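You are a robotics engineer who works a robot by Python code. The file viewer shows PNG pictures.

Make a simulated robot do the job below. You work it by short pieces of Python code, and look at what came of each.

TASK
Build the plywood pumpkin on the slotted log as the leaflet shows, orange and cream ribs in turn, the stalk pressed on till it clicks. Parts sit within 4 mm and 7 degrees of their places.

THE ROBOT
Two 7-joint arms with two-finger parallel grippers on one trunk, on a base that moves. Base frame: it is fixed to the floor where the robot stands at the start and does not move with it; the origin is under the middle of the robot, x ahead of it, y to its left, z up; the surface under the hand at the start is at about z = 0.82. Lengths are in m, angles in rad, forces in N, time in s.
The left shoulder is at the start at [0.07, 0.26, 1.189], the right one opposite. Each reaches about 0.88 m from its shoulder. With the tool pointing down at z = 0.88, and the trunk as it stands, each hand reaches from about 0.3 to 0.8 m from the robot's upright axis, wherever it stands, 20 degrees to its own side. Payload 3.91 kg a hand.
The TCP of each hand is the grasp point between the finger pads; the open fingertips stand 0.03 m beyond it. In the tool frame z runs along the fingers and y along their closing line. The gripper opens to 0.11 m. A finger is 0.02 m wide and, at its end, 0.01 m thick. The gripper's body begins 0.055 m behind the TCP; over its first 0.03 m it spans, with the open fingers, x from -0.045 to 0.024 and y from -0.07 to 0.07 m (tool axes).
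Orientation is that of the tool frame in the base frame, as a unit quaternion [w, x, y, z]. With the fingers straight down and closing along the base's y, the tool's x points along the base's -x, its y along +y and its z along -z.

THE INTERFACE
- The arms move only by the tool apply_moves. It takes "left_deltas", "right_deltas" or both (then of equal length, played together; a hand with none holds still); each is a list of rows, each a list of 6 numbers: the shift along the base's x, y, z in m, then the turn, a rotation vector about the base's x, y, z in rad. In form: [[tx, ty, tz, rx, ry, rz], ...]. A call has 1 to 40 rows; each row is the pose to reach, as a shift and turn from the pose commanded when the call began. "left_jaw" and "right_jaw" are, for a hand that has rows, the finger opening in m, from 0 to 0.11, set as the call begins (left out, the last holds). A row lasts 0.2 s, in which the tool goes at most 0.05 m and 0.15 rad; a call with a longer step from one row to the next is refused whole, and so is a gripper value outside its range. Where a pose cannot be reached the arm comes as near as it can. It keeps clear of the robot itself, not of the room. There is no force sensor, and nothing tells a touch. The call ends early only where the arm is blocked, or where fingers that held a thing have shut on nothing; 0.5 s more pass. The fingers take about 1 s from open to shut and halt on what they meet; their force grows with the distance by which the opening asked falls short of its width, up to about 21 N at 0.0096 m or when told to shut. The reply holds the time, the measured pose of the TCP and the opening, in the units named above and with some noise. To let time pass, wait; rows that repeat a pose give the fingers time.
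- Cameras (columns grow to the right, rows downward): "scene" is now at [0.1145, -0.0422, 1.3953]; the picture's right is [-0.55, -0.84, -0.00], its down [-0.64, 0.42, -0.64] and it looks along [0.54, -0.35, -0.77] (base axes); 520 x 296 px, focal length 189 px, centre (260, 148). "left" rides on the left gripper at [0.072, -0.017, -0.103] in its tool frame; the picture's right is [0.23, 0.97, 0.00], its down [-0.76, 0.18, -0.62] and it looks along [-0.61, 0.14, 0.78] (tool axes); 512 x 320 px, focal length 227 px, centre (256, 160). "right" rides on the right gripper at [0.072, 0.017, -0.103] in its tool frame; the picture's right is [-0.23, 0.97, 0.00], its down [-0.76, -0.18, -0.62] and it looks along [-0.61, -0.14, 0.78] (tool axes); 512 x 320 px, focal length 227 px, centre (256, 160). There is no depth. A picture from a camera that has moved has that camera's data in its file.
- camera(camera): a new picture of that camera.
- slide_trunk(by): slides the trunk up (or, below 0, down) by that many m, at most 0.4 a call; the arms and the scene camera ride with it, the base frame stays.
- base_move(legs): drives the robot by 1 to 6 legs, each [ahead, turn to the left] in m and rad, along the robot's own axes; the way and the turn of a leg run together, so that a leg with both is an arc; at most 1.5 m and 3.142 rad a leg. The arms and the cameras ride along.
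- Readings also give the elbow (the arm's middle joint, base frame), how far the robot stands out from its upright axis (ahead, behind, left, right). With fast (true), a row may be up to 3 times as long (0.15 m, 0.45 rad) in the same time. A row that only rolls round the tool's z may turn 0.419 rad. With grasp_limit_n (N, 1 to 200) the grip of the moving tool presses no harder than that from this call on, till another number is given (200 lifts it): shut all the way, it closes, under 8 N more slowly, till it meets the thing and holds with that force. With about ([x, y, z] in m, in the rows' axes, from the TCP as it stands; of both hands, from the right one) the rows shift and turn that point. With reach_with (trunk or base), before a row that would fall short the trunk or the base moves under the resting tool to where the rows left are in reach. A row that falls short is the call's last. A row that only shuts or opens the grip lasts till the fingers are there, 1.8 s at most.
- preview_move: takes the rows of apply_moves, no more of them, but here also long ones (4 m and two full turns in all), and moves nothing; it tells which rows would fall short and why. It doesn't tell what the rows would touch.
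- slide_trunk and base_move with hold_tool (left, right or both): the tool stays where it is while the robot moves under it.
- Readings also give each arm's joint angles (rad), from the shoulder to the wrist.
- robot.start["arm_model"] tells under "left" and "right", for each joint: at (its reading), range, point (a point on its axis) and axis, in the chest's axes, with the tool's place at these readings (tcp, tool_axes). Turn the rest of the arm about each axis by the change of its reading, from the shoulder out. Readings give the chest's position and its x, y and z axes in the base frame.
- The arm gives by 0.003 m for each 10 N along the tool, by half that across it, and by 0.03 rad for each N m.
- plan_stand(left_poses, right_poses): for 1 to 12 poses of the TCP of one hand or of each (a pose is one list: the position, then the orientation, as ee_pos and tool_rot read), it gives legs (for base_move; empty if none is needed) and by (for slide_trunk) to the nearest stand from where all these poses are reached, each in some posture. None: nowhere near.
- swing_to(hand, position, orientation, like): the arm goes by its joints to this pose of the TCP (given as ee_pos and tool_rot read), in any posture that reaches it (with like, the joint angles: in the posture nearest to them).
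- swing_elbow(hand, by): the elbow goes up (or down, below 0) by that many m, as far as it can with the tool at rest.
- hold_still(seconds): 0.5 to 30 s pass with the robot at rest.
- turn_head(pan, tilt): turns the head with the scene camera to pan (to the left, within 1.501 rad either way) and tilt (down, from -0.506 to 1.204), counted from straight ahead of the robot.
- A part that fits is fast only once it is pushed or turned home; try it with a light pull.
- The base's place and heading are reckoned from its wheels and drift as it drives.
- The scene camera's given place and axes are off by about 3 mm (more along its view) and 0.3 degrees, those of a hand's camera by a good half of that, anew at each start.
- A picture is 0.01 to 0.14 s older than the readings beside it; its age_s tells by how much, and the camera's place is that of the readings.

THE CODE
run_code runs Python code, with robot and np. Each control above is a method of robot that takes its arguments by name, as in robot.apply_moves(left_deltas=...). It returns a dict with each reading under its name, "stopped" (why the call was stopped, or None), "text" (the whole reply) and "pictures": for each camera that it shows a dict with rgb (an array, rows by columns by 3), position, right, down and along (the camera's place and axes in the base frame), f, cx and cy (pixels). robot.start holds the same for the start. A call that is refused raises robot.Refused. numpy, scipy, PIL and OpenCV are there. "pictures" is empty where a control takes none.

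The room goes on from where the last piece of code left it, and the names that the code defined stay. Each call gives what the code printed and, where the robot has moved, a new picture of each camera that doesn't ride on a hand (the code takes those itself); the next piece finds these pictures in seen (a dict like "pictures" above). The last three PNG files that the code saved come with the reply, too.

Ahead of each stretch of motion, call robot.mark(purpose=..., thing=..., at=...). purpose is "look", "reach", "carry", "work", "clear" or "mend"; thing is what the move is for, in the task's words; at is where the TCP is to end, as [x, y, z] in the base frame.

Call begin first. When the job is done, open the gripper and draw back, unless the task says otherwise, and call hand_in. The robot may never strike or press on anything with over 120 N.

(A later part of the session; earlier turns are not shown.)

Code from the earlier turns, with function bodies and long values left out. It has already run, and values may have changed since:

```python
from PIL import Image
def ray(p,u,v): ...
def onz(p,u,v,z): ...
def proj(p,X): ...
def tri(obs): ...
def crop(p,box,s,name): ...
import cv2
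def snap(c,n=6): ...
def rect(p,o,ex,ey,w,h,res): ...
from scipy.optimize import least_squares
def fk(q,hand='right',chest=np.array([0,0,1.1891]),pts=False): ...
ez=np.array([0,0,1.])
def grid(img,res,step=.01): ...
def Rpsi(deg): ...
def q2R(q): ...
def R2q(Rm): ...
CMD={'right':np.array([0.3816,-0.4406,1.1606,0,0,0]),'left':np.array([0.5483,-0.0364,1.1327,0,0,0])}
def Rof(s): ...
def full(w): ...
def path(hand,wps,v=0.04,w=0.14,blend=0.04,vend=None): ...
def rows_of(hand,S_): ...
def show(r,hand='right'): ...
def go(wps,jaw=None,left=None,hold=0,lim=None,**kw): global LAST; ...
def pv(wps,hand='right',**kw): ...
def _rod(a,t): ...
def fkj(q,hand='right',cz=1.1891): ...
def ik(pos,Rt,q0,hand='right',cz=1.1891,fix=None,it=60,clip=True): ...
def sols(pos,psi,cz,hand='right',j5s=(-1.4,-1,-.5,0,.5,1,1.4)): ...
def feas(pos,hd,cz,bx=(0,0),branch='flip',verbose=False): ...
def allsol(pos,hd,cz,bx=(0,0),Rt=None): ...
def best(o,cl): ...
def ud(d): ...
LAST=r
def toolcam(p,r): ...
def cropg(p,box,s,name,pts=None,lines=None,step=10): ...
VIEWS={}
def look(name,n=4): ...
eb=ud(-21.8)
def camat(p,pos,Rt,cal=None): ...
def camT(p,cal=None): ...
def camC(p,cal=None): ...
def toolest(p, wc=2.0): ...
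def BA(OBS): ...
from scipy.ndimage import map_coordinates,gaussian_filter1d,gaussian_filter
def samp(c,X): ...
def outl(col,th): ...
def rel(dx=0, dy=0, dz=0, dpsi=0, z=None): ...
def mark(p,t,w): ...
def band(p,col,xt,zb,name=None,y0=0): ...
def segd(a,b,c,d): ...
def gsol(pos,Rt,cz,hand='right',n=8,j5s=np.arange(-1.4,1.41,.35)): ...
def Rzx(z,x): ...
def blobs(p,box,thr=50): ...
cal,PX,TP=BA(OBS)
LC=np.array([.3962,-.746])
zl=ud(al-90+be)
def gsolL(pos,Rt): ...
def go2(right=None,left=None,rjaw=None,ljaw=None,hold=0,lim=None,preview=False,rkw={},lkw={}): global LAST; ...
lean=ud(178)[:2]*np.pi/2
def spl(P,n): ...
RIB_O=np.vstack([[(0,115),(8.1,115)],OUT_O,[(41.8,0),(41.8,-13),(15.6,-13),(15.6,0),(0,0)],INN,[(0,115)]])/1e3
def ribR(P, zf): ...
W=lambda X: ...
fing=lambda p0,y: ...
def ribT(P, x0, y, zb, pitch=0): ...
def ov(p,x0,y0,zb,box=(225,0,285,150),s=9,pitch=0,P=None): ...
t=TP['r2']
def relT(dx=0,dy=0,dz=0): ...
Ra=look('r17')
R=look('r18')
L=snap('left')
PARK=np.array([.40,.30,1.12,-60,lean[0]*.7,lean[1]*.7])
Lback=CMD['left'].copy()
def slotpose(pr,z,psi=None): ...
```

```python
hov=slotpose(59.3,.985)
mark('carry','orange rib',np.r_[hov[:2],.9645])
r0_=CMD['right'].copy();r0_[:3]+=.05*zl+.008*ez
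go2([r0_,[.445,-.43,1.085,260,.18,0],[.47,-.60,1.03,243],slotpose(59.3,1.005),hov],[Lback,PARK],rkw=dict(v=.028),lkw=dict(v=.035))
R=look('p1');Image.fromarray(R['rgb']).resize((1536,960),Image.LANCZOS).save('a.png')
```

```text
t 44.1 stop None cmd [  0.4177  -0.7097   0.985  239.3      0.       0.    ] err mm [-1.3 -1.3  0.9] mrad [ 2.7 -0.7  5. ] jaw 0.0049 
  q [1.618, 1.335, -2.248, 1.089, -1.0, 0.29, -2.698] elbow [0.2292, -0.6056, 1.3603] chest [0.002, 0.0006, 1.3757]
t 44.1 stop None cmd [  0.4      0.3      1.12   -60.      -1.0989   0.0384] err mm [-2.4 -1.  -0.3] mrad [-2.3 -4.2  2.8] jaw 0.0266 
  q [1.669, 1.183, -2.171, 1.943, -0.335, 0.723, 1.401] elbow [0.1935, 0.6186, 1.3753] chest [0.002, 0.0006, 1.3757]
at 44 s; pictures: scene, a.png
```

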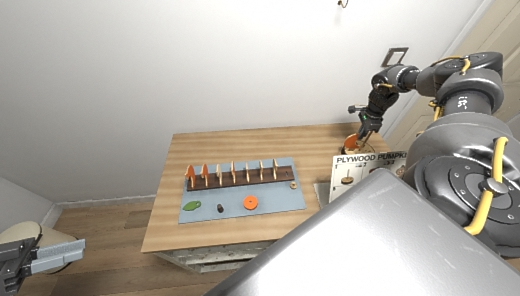

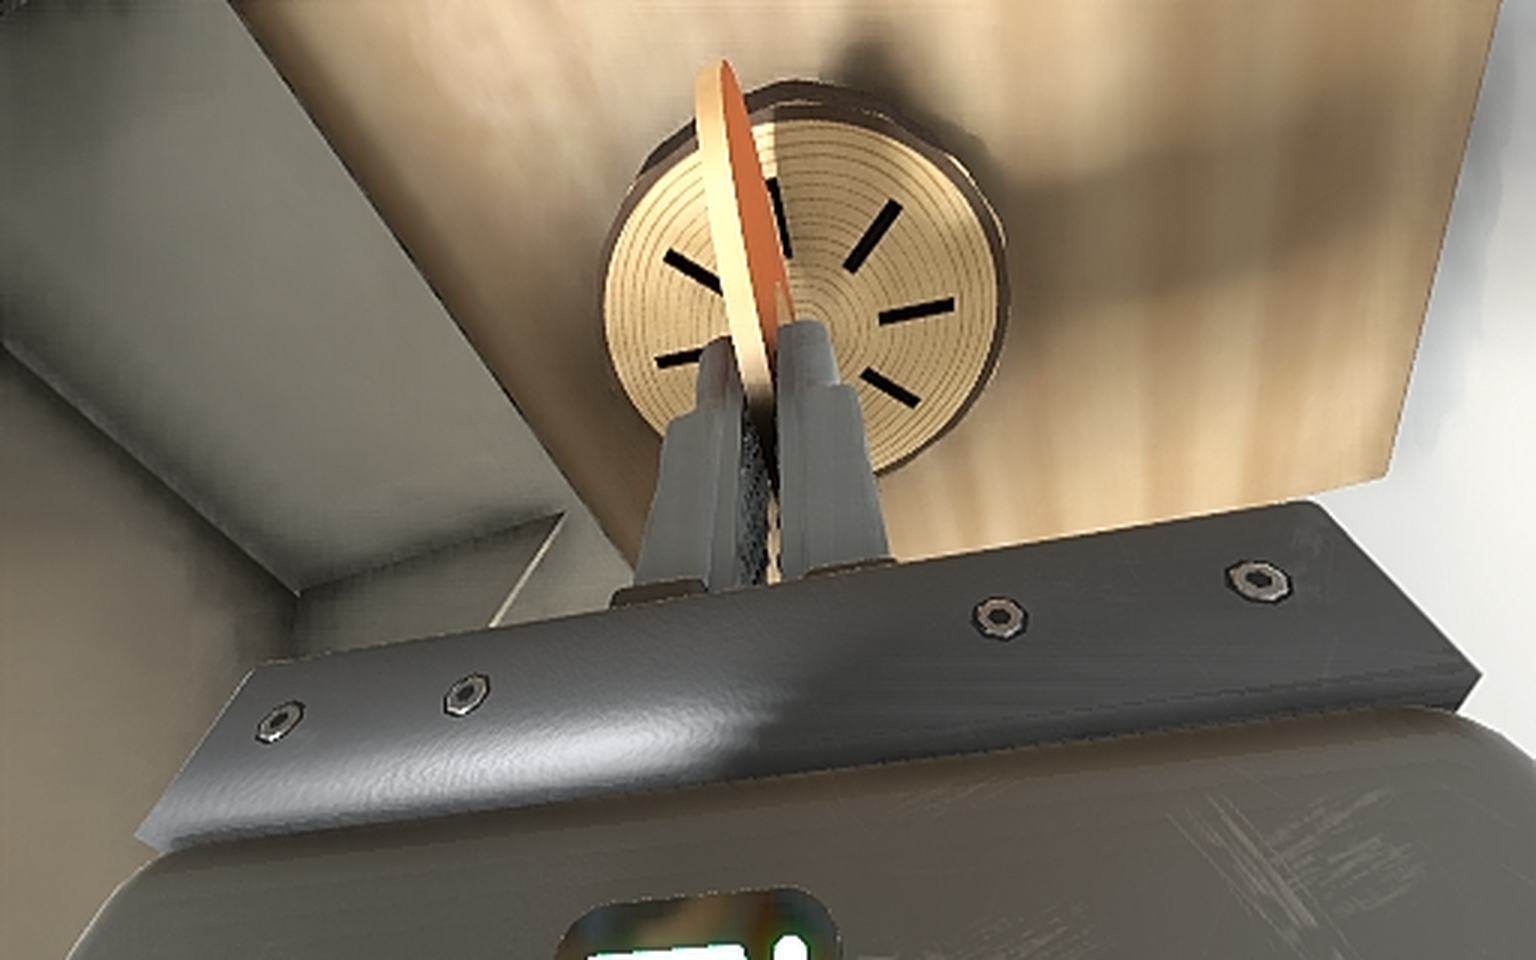

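```python
SL=dict(r0=.0285,r1=.056,w=.0055)
def slotpts(x,k,a,b):
    an=x[3]+k*np.pi/4;u=np.array([np.cos(an),np.sin(an),0]);v=np.array([-np.sin(an),np.cos(an),0])
    return x[:3]+np.asarray(a)[...,None]*u+np.asarray(b)[...,None]*v
def fitlog(p,x0,free=False,zfix=None,name='a.png',its=(.003,.002,.0015),box=(190,15,345,170),dark=45):
    c=camT(p);x=np.array(x0,float);g=dict(SL)
    for rg in its:
        E=[];t=np.arange(-rg,rg+1e-6,.0001)
        for k in range(8):
            items=[('s',sg,a) for sg in(1,-1) for a in np.linspace(g['r0']+.002,g['r1']-.002,14)]+[('e',sg,b) for sg in(1,-1) for b in(-.0012,-.0004,.0004,.0012)]
            for ty,sg,a in items:
                X=slotpts(x,k,a+0*t,sg*(g['w']/2+t)) if ty=='s' else slotpts(x,k,(g['r1'] if sg>0 else g['r0'])+sg*t,a+0*t)
                uv=proj(c,X)-.5;I=np.stack([map_coordinates(c['avg'][...,j],[uv[:,1],uv[:,0]],order=1) for j in range(3)],-1);l=I[:,:2].mean(1)
                d=np.gradient(gaussian_filter1d(l,3));i=int(np.argmax(d))
                if i<3 or i>len(t)-4:continue
                lo=l[max(0,i-14):i].min();j=min(len(t)-1,i+12);hi=l[i:j+1].max();col=I[j]
                if lo>dark or hi<lo+35 or lo>.35*hi or col[1]<.68*col[0] or col[2]>.85*col[0]:continue
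                m=(lo+hi)/2;cr=[q for q in range(max(0,i-8),min(len(t)-1,i+8)) if l[q]<=m<l[q+1]]
                if not cr:continue
                q=cr[0];f=(m-l[q])/(l[q+1]-l[q]);E.append((k,ty=='s',sg,*(uv[q]*(1-f)+uv[q+1]*f+.5)))
        E=np.array(E,float);D=np.array([ray(c,u,v)[1] for u,v in E[:,3:]]);o=c['position']
        def res(y):
            z=y[2] if zfix is None else zfix
            Q=o+D*((z-o[2])/D[:,2:3])-[y[0],y[1],0];an=y[3]+E[:,0]*np.pi/4
            a=Q[:,0]*np.cos(an)+Q[:,1]*np.sin(an);b=-Q[:,0]*np.sin(an)+Q[:,1]*np.cos(an);r0,r1=(y[5],y[6]) if free else (g['r0'],g['r1'])
            return np.r_[np.where(E[:,1]>0,b-E[:,2]*y[4]/2,a-np.where(E[:,2]>0,r1,r0))/.00015,(y[2]-x0[2])/.0007]
        s=least_squares(res,np.r_[x,g['w'],g['r0'],g['r1']],loss='cauchy',x_scale=.001);x=s.x[:4].copy();g['w']=s.x[4]
        if zfix is not None:x[2]=zfix
        if free:g['r0'],g['r1']=s.x[5:7]
    sc=slotpts(x,0,(g['r0']+g['r1'])/2,0)
    print('n',np.bincount(E[:,0].astype(int),minlength=8),'med res mm',round(np.median(np.abs(s.fun))*.15,3),{k:round(v*1e3,2) for k,v in g.items()},'\n centre',np.round(x[:3]*1e3,2),'yaw',round(np.degrees(x[3]),2),'SLOT mm',np.round(sc*1e3,2))
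    if name:cropg(c,box,7,name,lines=[slotpts(x,k,[g['r0'],g['r1'],g['r1'],g['r0'],g['r0']],np.array([1,1,-1,-1,1])*g['w']/2) for k in range(8)])
    return x,sc,g
x,sc,g=fitlog(R,[-.042,0,.1255,0],free=True,zfix=.1255)
print(np.round(band(R,'o',-.0247,.1045).T*1e3,2)[2])
ov(R,0.0003,0.0002,.1045,(225,15,285,125),10).save('b.png')
print(np.linalg.norm(PX['s149']-PX['s329'])/2,np.linalg.norm(PX['s59']-PX['s239'])/2,toolest(R)[2]*1e3)
```

```text
n [18 36 36 36  0  2 23 27] med res mm 0.076 {'r0': np.float64(28.76), 'r1': np.float64(55.48), 'w': np.float64(5.21)} 
 centre [-41.83   1.75 125.5 ] yaw 0.72 SLOT mm [  0.29   2.28 125.5 ]
[-3.03 -0.9   0.42  0.12  0.12  0.12  0.2   0.22  0.22  0.17]
0.042187060168834674 0.04240654197653798 [[-0.7077 -0.6149  0.6525  3.2388  0.5001  4.3461]
 [-1.3449 -1.2858  0.9     2.7269 -0.7486  5.0481]]
at 44 s; pictures: a.png, b.png
```

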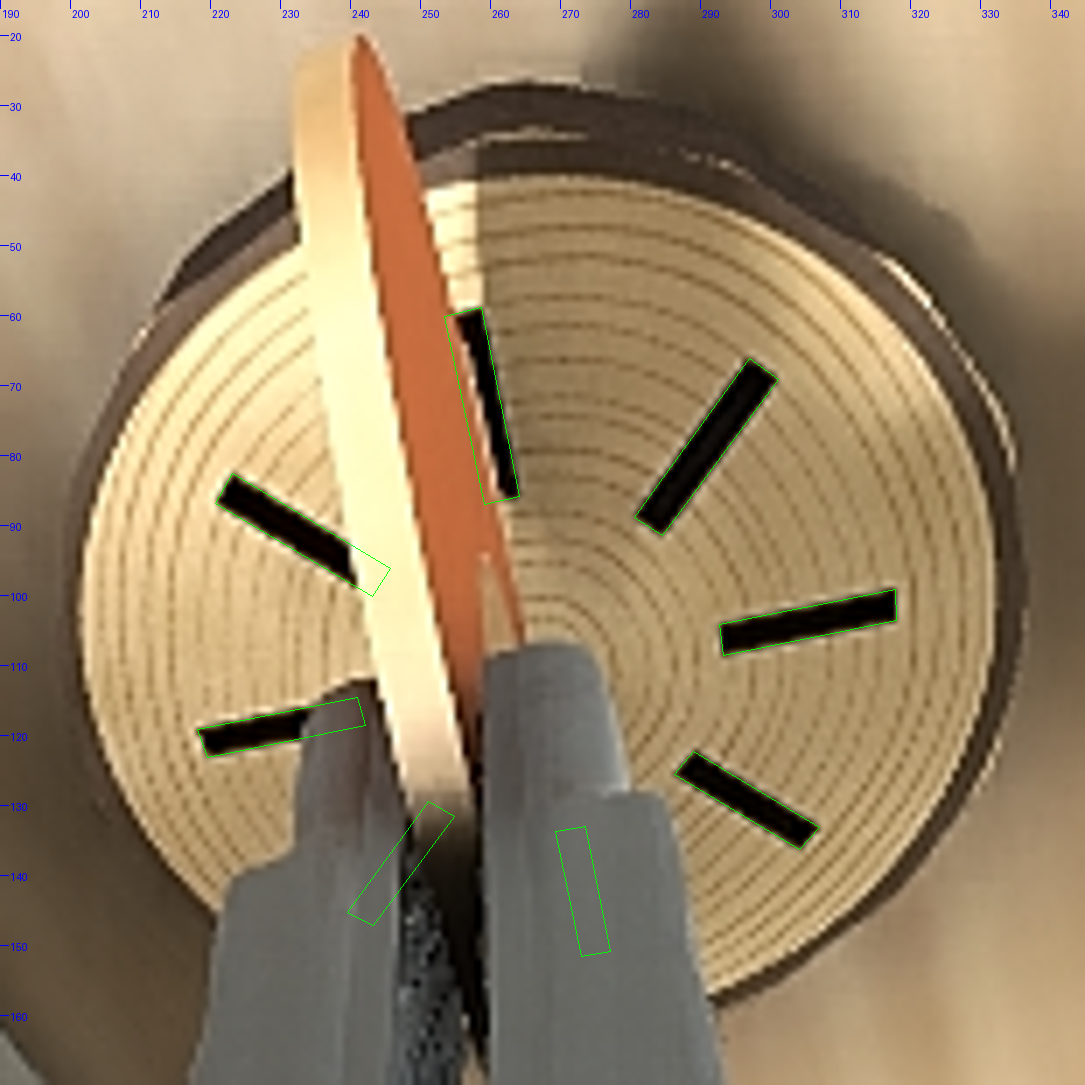

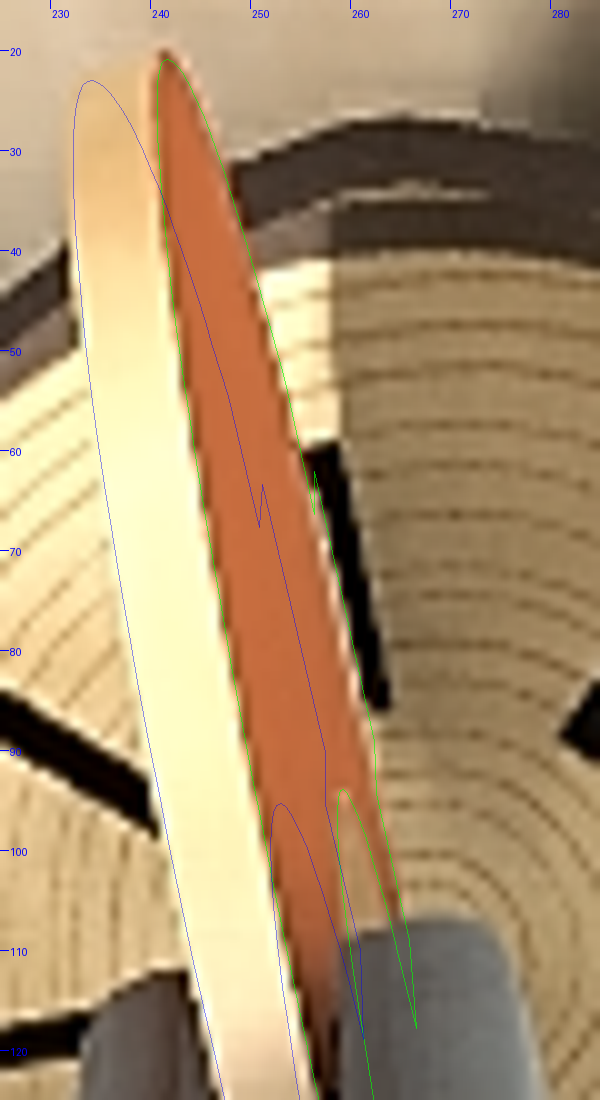

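```python
SL.update(r0=.0288,r1=.0556,w=.0052)
go([rel(0,.0022,-.0055,-.6)],v=.01)
R=look('p2');x,sc,g=fitlog(R,[-.042,0,.120,0])
ov(R,0.0003,0.0,.1045,(225,15,285,125),10).save('b.png')
```

```text
t 45.0 stop None cmd [  0.4196  -0.7108   0.9795 238.7      0.       0.    ] err mm [-1.6 -2.6 -0.5] mrad [4.5 0.2 6.6] jaw 0.0049 
  q [1.588, 1.319, -2.248, 1.063, -0.976, 0.309, -2.686] elbow [0.2356, -0.605, 1.3585] chest [0.002, 0.0005, 1.3756]
n [ 0 36 36 36  0  1 25 33] med res mm 0.084 {'r0': 28.8, 'r1': 55.6, 'w': np.float64(5.23)} 
 centre [-41.54  -0.67 120.05] yaw 0.18 SLOT mm [  0.66  -0.54 120.05]
at 45 s; pictures: scene, a.png, b.png
```

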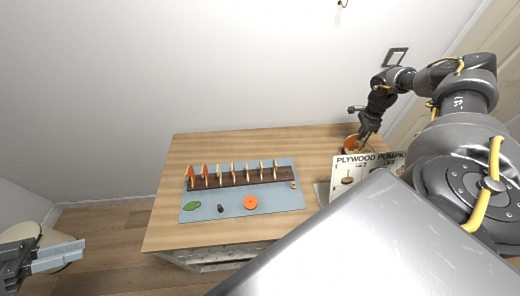

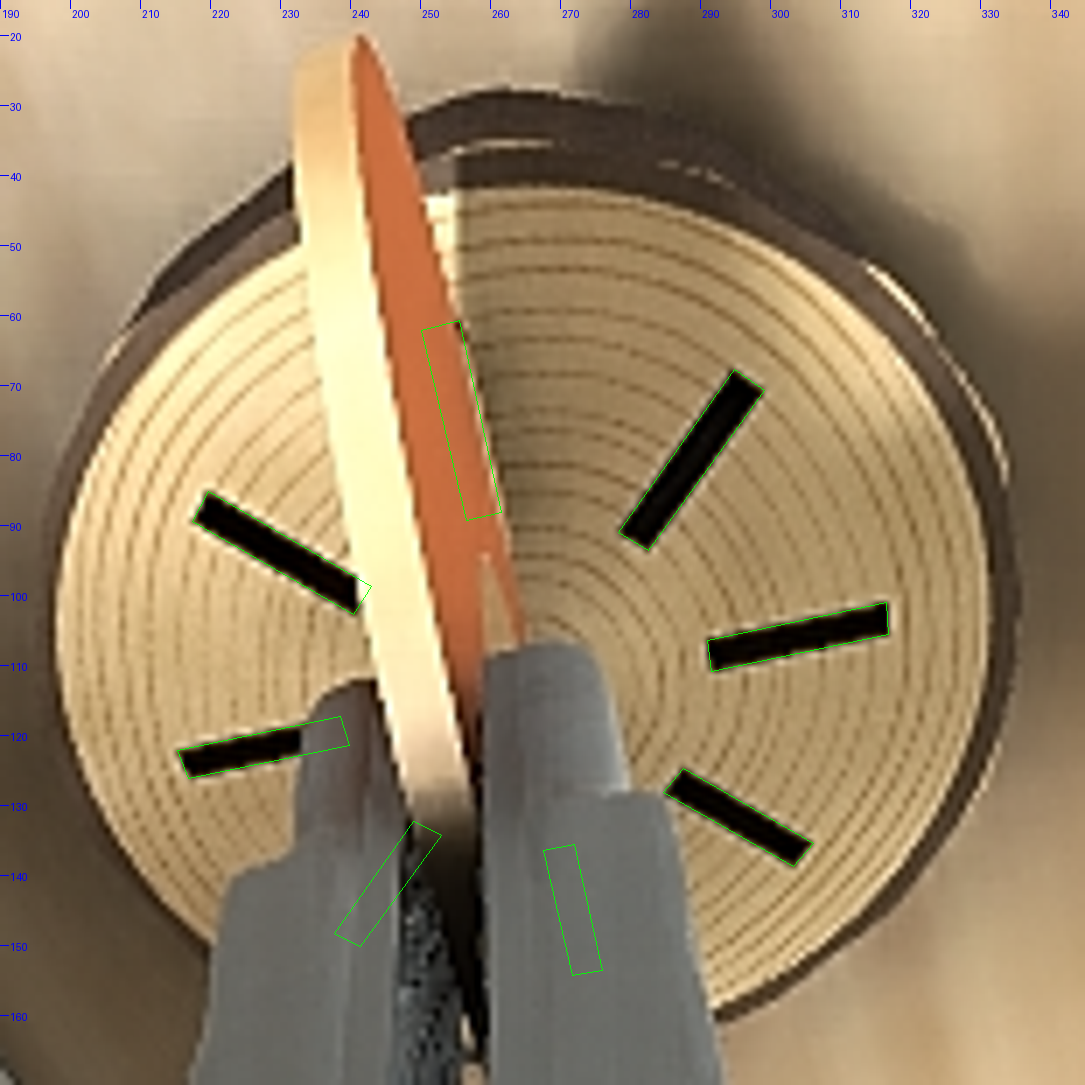

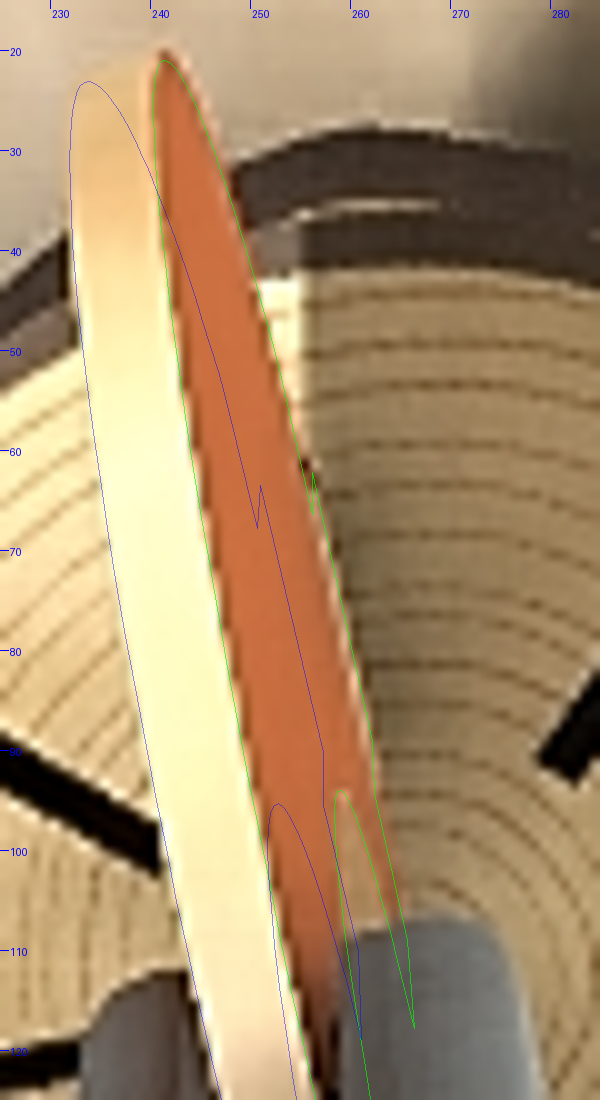

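```python
go([rel(0.0002,-.0004,-.0075)],v=.005)
R=look('p3');x,sc,g=fitlog(R,[-.042,0,.1125,0])
Image.fromarray(np.hstack([ov(VIEWS[v],0.0003,0.0,.1045,(225,15,285,125),10) for v in ('p2','p3')])).save('b.png')
```

```text
t 45.9 stop None cmd [  0.4194  -0.7105   0.972  238.7      0.       0.    ] err mm [-0.6 -0.4  1.5] mrad [3.5 2.  4.8] jaw 0.0049 
  q [1.562, 1.307, -2.248, 1.058, -0.955, 0.318, -2.672] elbow [0.2377, -0.6074, 1.3539] chest [0.0018, 0.0005, 1.3756]
n [ 0 36 36 34  0  0 23 36] med res mm 0.094 {'r0': 28.8, 'r1': 55.6, 'w': np.float64(5.29)} 
 centre [-43.82  -0.64 113.89] yaw 0.23 SLOT mm [ -1.62  -0.47 113.89]
at 46 s; pictures: scene, a.png, b.png
```

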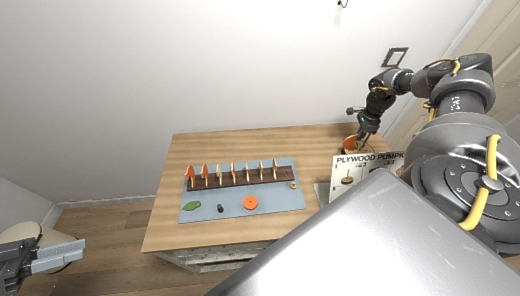

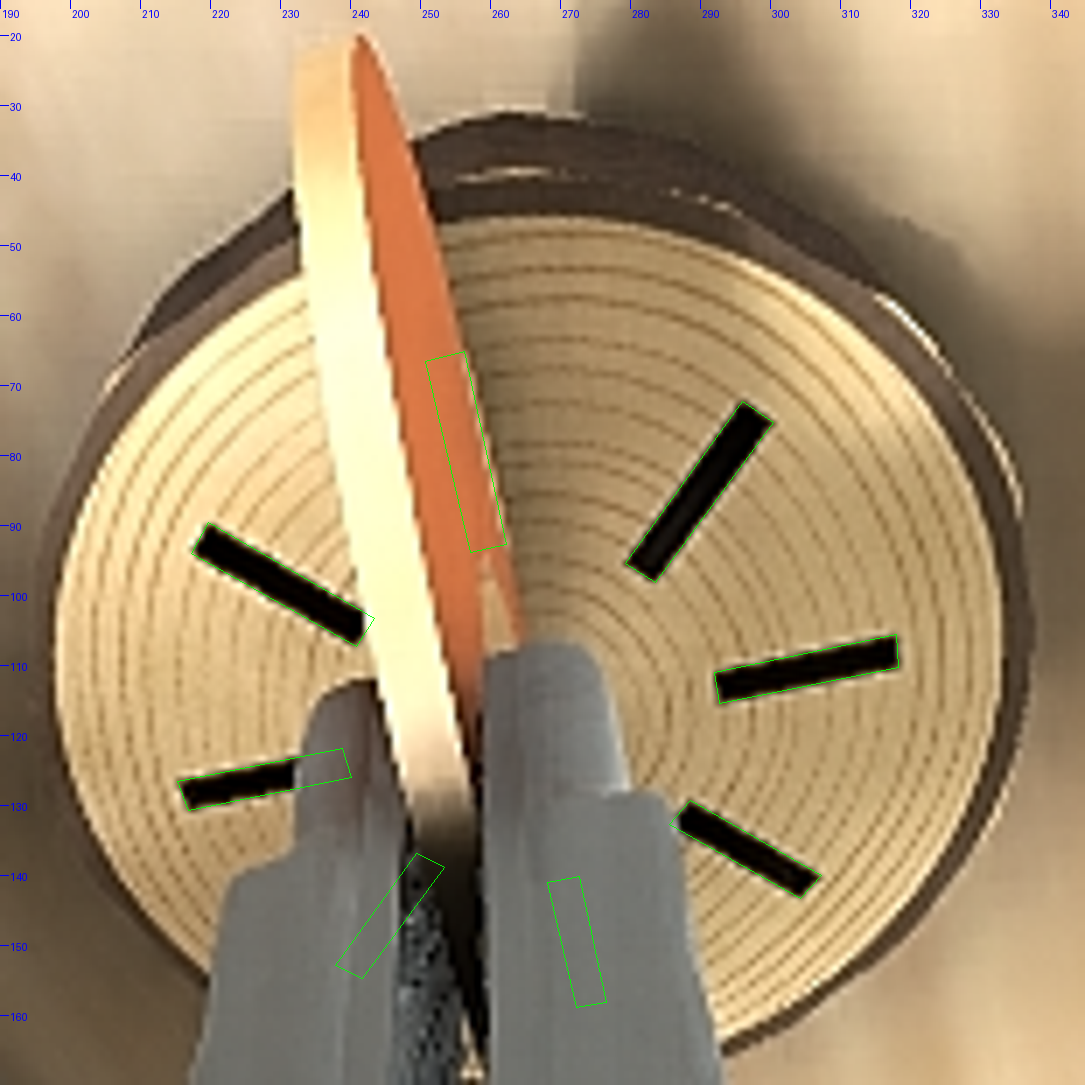

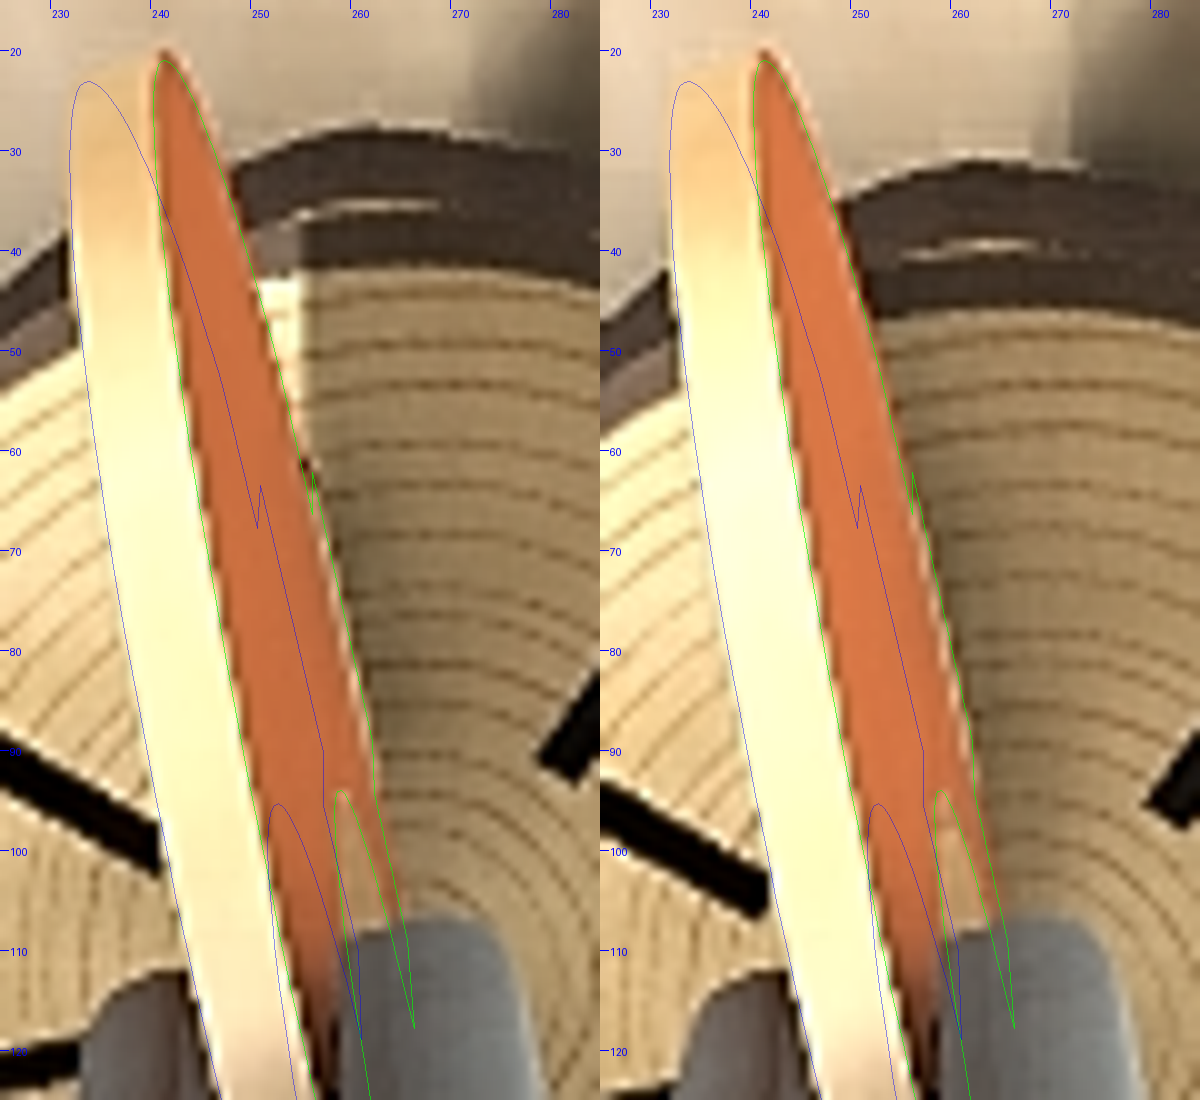

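```python
def handmask(p):
    m=np.ones((320,512),np.uint8)
    cv2.fillPoly(m,[np.array([(228,12),(247,12),(262,70),(268,103),(280,103),(284,124),(294,124),(304,190),(206,200),(218,135),(229,130),(230,110),(240,106)])],0)
    cv2.fillPoly(m,[np.array([(0,232),(512,152),(512,320),(0,320)])],0);return m
def logimg(p,x,res=.0005,Rr=.075):
    g=np.arange(-Rr,Rr,res);a,b=np.meshgrid(g,g);X=slotpts(x,0,a,b);c=camT(p);uv=(proj(c,X)-.5).astype(np.float32)
    l=np.log(p['avg'].mean(2)+40).astype(np.float32);l=gaussian_filter(l,.6)-gaussian_filter(l,4)
    m=cv2.remap(cv2.erode(handmask(p),np.ones((5,5))),uv[...,0],uv[...,1],cv2.INTER_NEAREST)*(np.hypot(a,b)<Rr-.003)
    return map_coordinates(l,[uv[...,1],uv[...,0]],order=1),m>0
def track(pa,xa,pb,xb):
    A,ma=logimg(pa,xa);_,mb=logimg(pb,xb);m=ma&mb
    s=least_squares(lambda d:(logimg(pb,xb+d*[.001,.001,.001,.01])[0]-A)[m],np.zeros(4),diff_step=None,jac=lambda d:np.stack([(logimg(pb,xb+(d+e*.1)*[.001,.001,.001,.01])[0]-logimg(pb,xb+(d-e*.1)*[.001,.001,.001,.01])[0])[m]/.2 for e in np.eye(4)],1),loss='soft_l1',f_scale=.1,max_nfev=12)
    x=xb+s.x*[.001,.001,.001,.01];print('track slot',np.round(slotpts(x,0,.0422,0)*1e3,2),'yaw',round(np.degrees(x[3]),2));return x
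x1,_,_=fitlog(VIEWS['p1'],[-.042,0.002,.1255,0],zfix=.1255,name=None)
x2=track(VIEWS['p1'],x1,VIEWS['p2'],np.array([-.0415,-.0007,.12,0]))
x3=track(VIEWS['p1'],x1,VIEWS['p3'],x)
for v in ('p1','p2','p3'):print(toolest(VIEWS[v])[2]*1e3)
R=look('p3b');x3=track(VIEWS['p1'],x1,R,x)
```

```text
n [18 36 36 36  0  2 23 27] med res mm 0.082 {'r0': 28.8, 'r1': 55.6, 'w': np.float64(5.23)} 
 centre [-41.84   1.73 125.5 ] yaw 0.71 SLOT mm [  0.36   2.25 125.5 ]
track slot [  0.84  -0.55 119.65] yaw 0.18
track slot [ -1.32  -0.41 113.21] yaw 0.24
[[-0.7077 -0.6149  0.6525  3.2388  0.5001  4.3461]
 [-1.3449 -1.2858  0.9     2.7269 -0.7486  5.0481]]
[[-0.2353 -1.6443 -0.1121  3.156  -0.869   4.0313]
 [-1.6366 -2.5626 -0.5     4.467   0.2173  6.5897]]
[[-0.5478 -0.8005  1.7559  1.8574  2.9673  4.8546]
 [-0.5987 -0.4413  1.5     3.4884  1.9616  4.8488]]
track slot [ -1.32  -0.41 113.21] yaw 0.24
at 46 s; pictures: none, as the robot has not moved
```

```python
w=rel(-.0008,0,-.010);mark('work','orange rib',w)
go([w],v=.005)
R=look('p4');x,sc,g=fitlog(R,[-.0425,0,.1045,0]);x4=track(VIEWS['p1'],x1,R,x);print(toolest(R)[2]*1e3)
Image.fromarray(np.hstack([ov(VIEWS[v],0.0003,0.0,.1045,(225,15,285,125),10) for v in ('p3','p4')])).save('b.png')
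```

```text
t 47.2 stop None cmd [  0.419   -0.7111   0.962  238.7      0.       0.    ] err mm [0.5 0.6 2.3] mrad [ 3.7 -2.5  4.8] jaw 0.0049 
  q [1.527, 1.299, -2.244, 1.045, -0.92, 0.33, -2.662] elbow [0.2392, -0.6022, 1.3521] chest [-0.0005, 0.0009, 1.3754]
n [ 0 36 36 34  0  0 24 36] med res mm 0.106 {'r0': 28.8, 'r1': 55.6, 'w': np.float64(5.33)} 
 centre [-43.68  -0.54 105.47] yaw 0.09 SLOT mm [ -1.48  -0.47 105.47]
track slot [ -1.19  -0.44 104.93] yaw 0.13
[[-0.2283 -0.1675  2.7754  2.238  -2.047   2.7527]
 [ 0.5169  0.6423  2.3     3.7058 -2.5076  4.8488]]
at 47 s; pictures: scene, a.png, b.png
```

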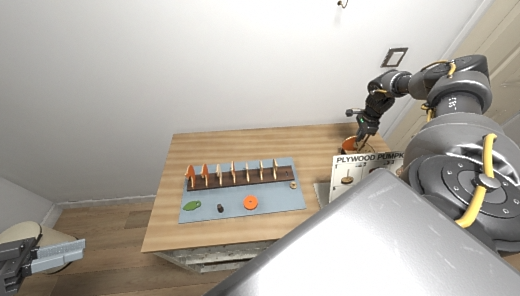

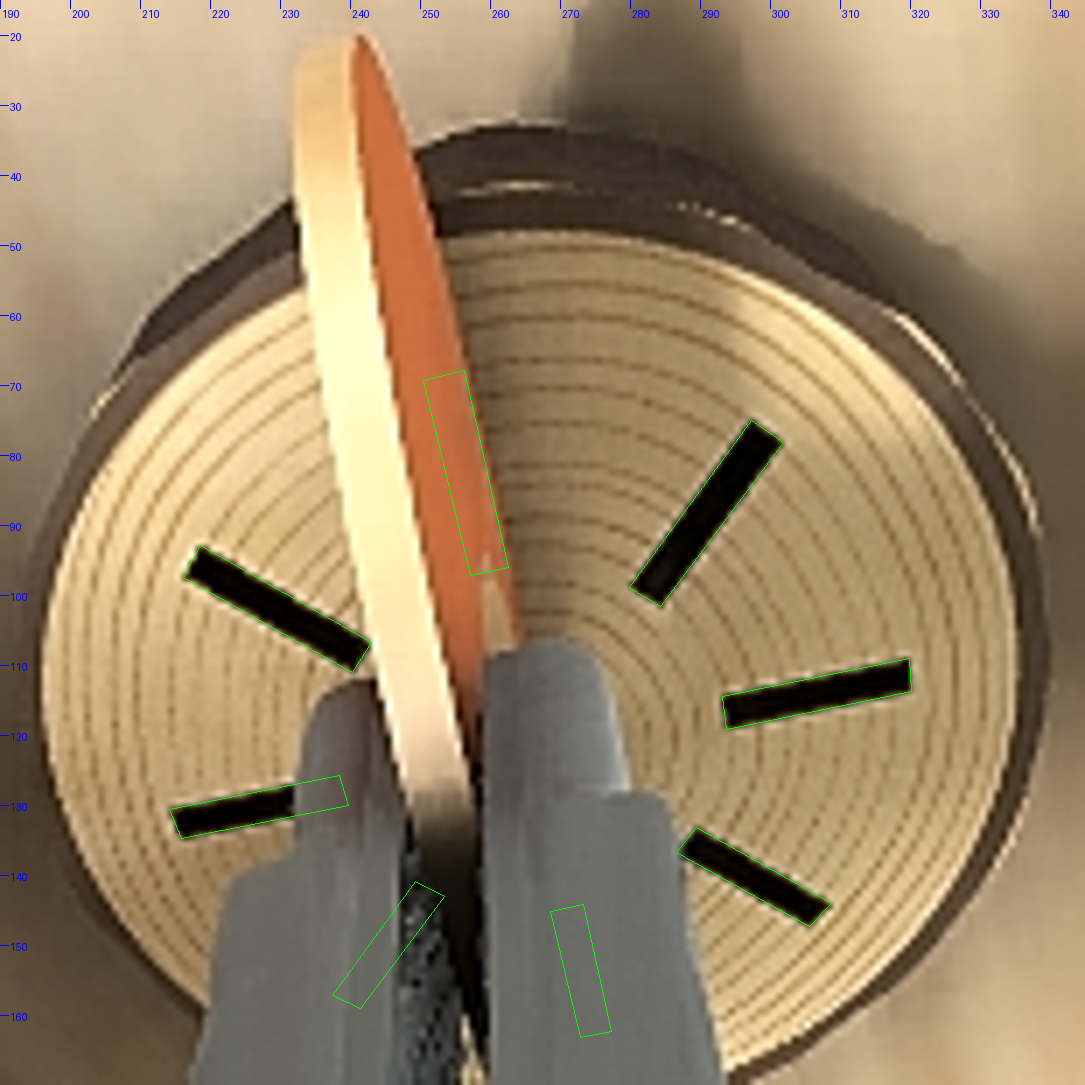

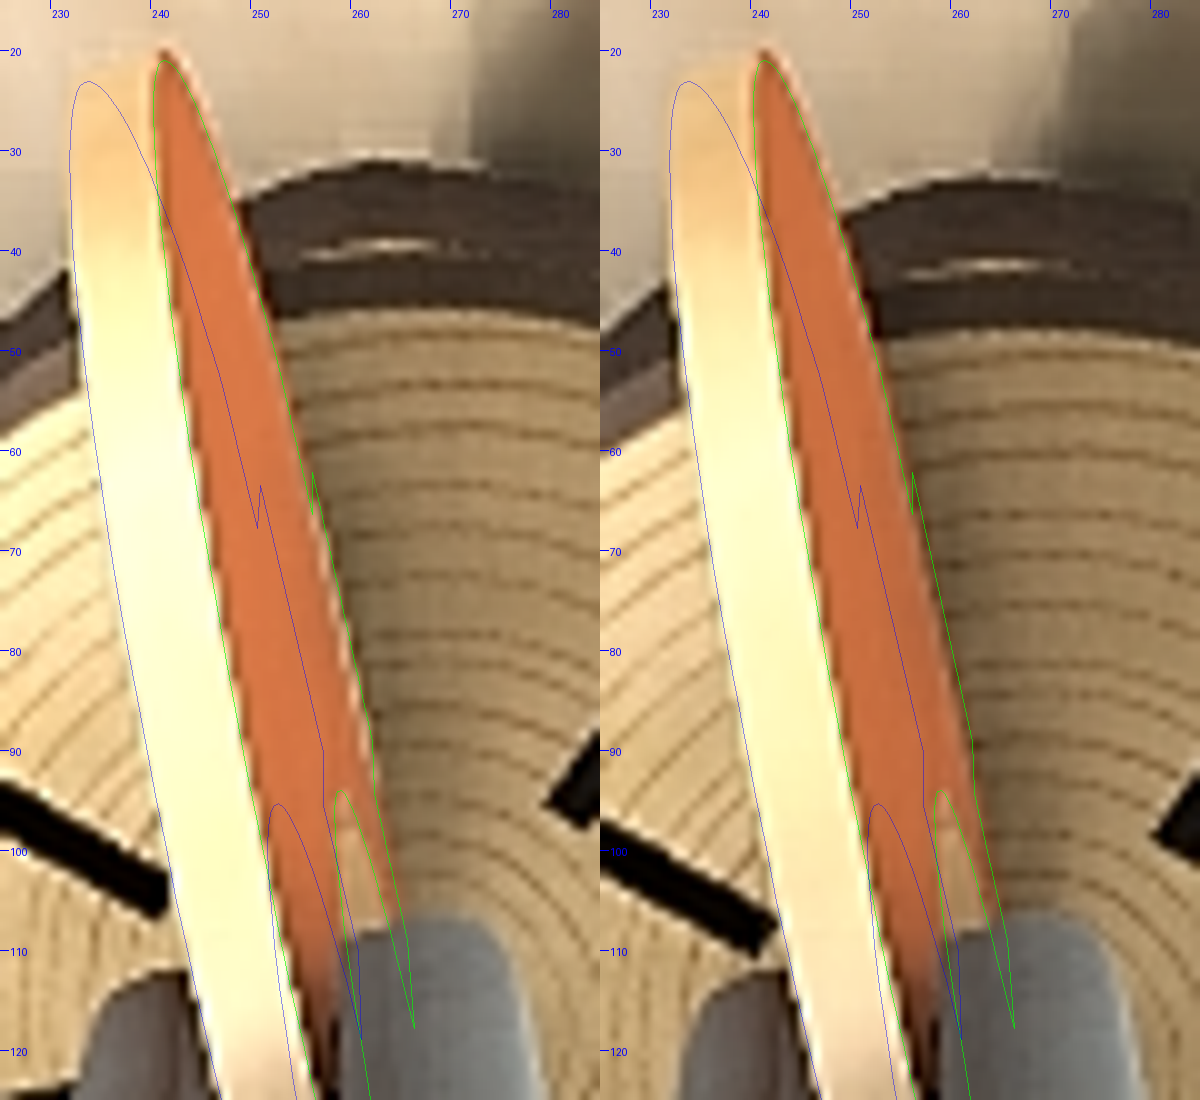

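```python
go([rel(0,0,-.003)],v=.005)
R=look('p5');x5=track(VIEWS['p4'],x4,R,x4);print(toolest(R)[2]*1e3)
Image.fromarray(np.hstack([ov(VIEWS[v],0.0003,0.0,.1045,(225,15,285,125),10) for v in ('p4','p5')])).save('b.png')
```

```text
t 47.9 stop None cmd [  0.419   -0.7111   0.959  238.7      0.       0.    ] err mm [0.1 1.  5.2] mrad [-0.8 -2.7  2.1] jaw 0.0049 
  q [1.524, 1.3, -2.243, 1.047, -0.915, 0.325, -2.658] elbow [0.2392, -0.6022, 1.3521] chest [-0.001, 0.0015, 1.3758]
track slot [ -1.22  -0.44 104.98] yaw -0.01
[[ 0.0344  0.4048  5.6631 -0.5439 -5.1473  3.5638]
 [ 0.1169  1.0423  5.2    -0.7631 -2.7239  2.123 ]]
at 48 s; pictures: scene, b.png
```

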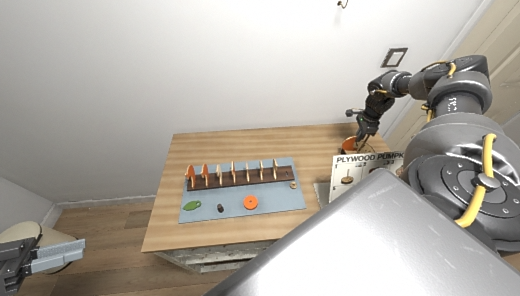

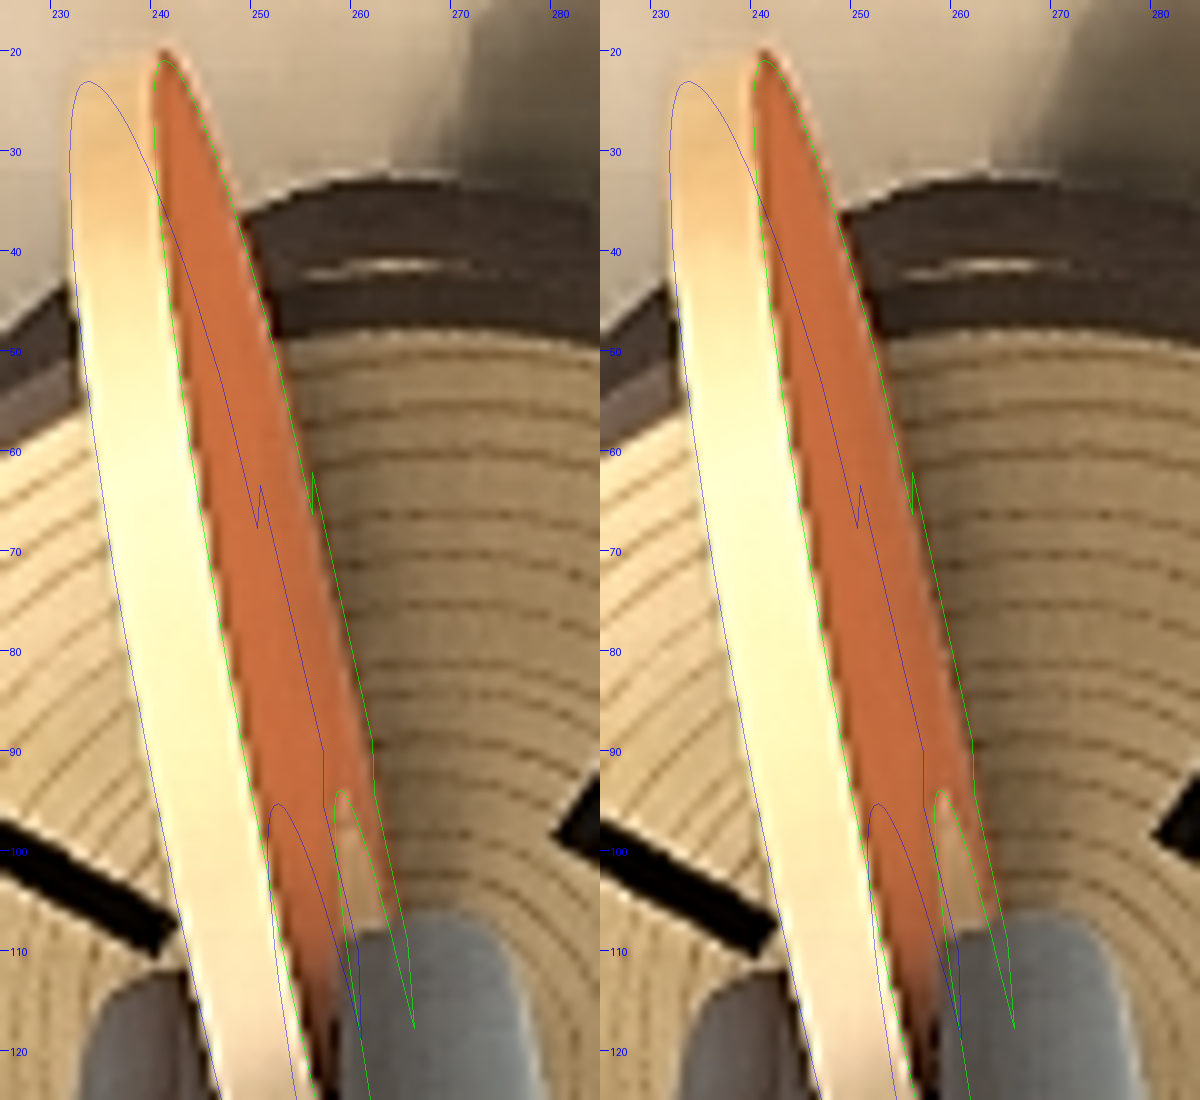

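```python
go([rel(0,0,z=.9662)],v=.006)
R=look('p6');x6=track(VIEWS['p4'],x4,R,x4);print(toolest(R)[2]*1e3)
Image.fromarray(np.hstack([cropg(VIEWS[v],(150,0,400,200),3,None) for v in ('p4','p6')])).save('b.png')
```

```text
t 48.8 stop None cmd [  0.419   -0.7111   0.9662 238.7      0.       0.    ] err mm [ 0.4 -0.3  1.1] mrad [2.5 3.7 2.1] jaw 0.0049 
  q [1.536, 1.299, -2.243, 1.047, -0.934, 0.323, -2.663] elbow [0.2449, -0.6031, 1.351] chest [-0.0001, -0.0003, 1.3752]
track slot [ -1.21  -0.48 106.87] yaw 0.23
[[ 0.2718  1.3311  1.0306  1.4583  3.989   3.1371]
 [ 0.4169 -0.2577  1.1     2.5066  3.7044  2.123 ]]
at 49 s; pictures: scene, b.png
```

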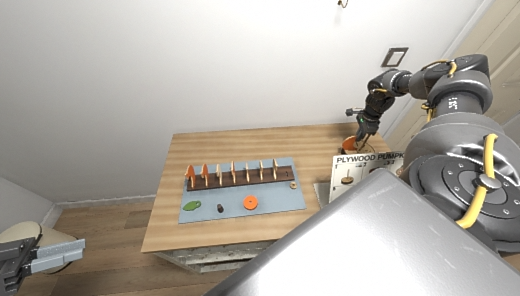

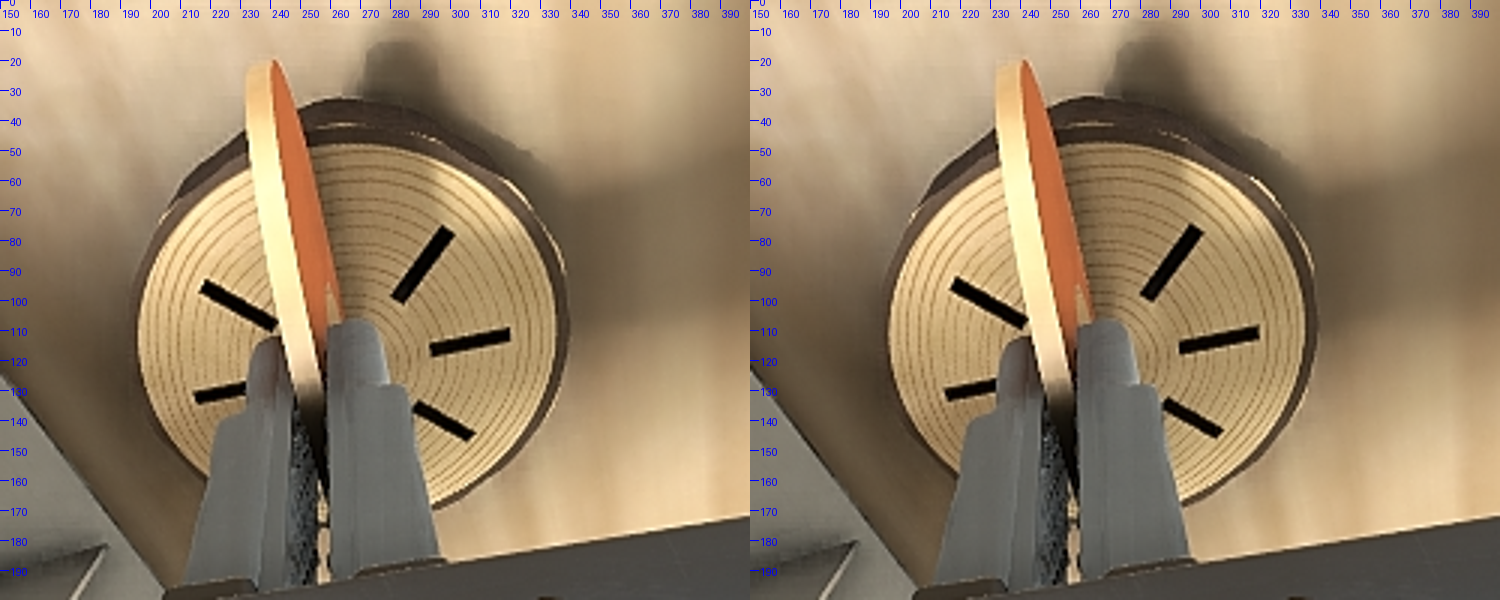

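```python
go([rel(0,0,z=.9628)],v=.006)
R=look('p7');x7=track(VIEWS['p4'],x4,R,x4)
assert x7[2]<.1053
mark('clear','orange rib',rel(z=1.03))
go([rel(z=.964)],jaw=.022)
R=look('p8');ov(R,0.0003,0.0,.1045,(200,15,320,200),6).save('a.png');print(np.round(band(R,'o',-.0247,.1045).T*1e3,2)[2]);track(VIEWS['p4'],x4,R,x4)
T8=np.array([.4403,-.3555,0]);DT=(np.array([.5287,-.1328,0])-T8)/4
def ribpose(i,z):return np.r_[(T8+DT*(8-i)+.0247*eb)[:2],z,158.3,0,0]
w=[rel(z=1.035),[.48,-.55,1.04,215],ribpose(4,1.02),ribpose(4,.9478)]
pv(w,blend=.025)
```

```text
t 49.4 stop None cmd [  0.419   -0.7111   0.9628 238.7      0.       0.    ] err mm [0.4 0.9 1.5] mrad [ 2.7 -0.8  2.1] jaw 0.0049 
  q [1.524, 1.295, -2.241, 1.04, -0.923, 0.33, -2.662] elbow [0.2429, -0.6028, 1.35] chest [-0.0008, -0.0006, 1.375]
track slot [ -1.2   -0.52 105.06] yaw 0.15
t 50.3 stop None cmd [  0.419   -0.7111   0.964  238.7      0.       0.    ] err mm [ 0.7 -0.7 -0.7] mrad [ 2.7 -0.8  2.1] jaw 0.0218 
  q [1.522, 1.293, -2.243, 1.035, -0.92, 0.333, -2.663] elbow [0.2435, -0.6008, 1.3508] chest [-0.0007, 0.0003, 1.3755]
[-1.33 -1.38 -1.35 -1.38 -1.4  -1.33 -1.3  -1.25 -1.23 -1.18]
track slot [ -0.37  -1.54 104.03] yaw 0.2
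20 every row is in reach
at 50 s; pictures: scene, a.png
```

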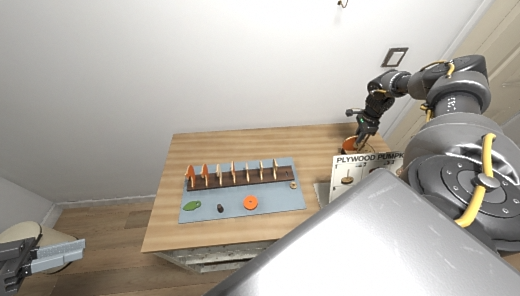

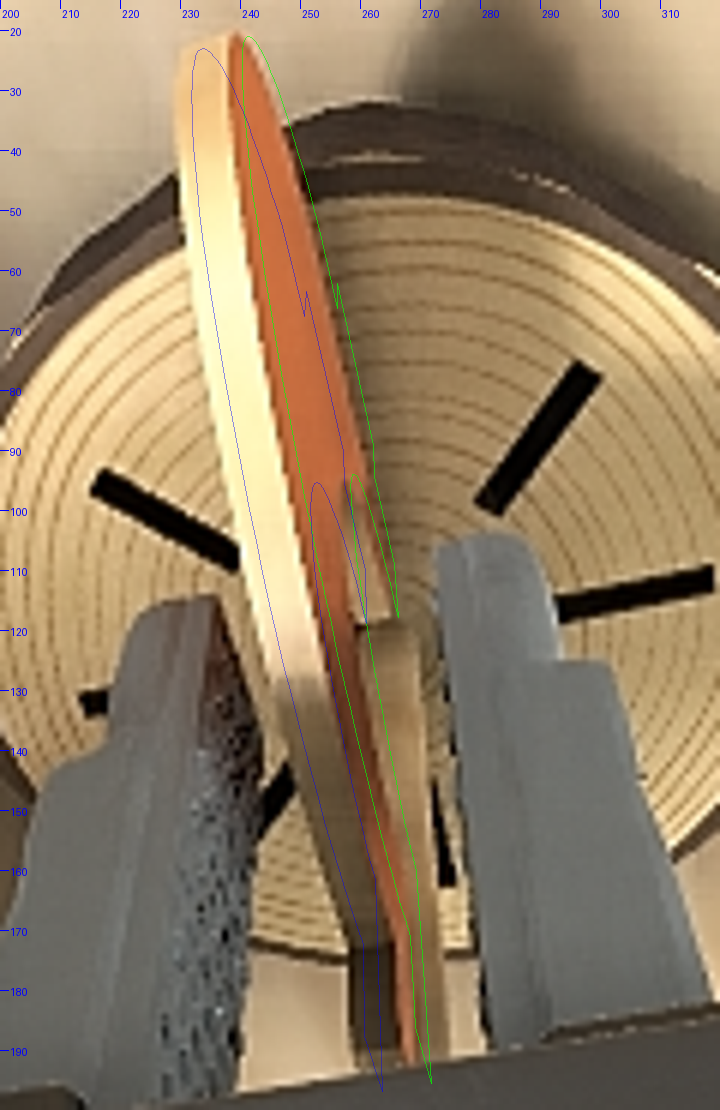

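```python
mark('reach','orange rib',w[-1])
go(w,blend=.025,jaw=.026)
R=look('g4a')
def bandy(p,col,x0=0,zb=.105):
    b=band(p,col,-.0247+x0,zb);print(np.round(b.T*1e3,2)[2]);return np.median(b[:,2])
y=bandy(R,'o')
Image.fromarray(np.hstack([ov(R,0,y,.105,(215,15,295,200),7),ov(VIEWS['p8'],0.0008,-.0013,.104,(215,15,295,200),7)])).save('a.png')
```

```text
t 54.7 stop None cmd [  0.5516  -0.142    0.9478 158.3      0.       0.    ] err mm [-0.2 -0.7  0.2] mrad [-3.6  2.7  2.4] jaw 0.0259 
  q [1.428, 0.358, -1.93, 1.449, -1.152, -0.08, -0.023] elbow [0.457, -0.3323, 1.3095] chest [-0.001, 0.0003, 1.3742]
[-1.65 -1.63 -1.65 -1.6   3.82 -1.53 -1.5  -1.45 -1.43 -1.38]
at 55 s; pictures: scene, a.png
```

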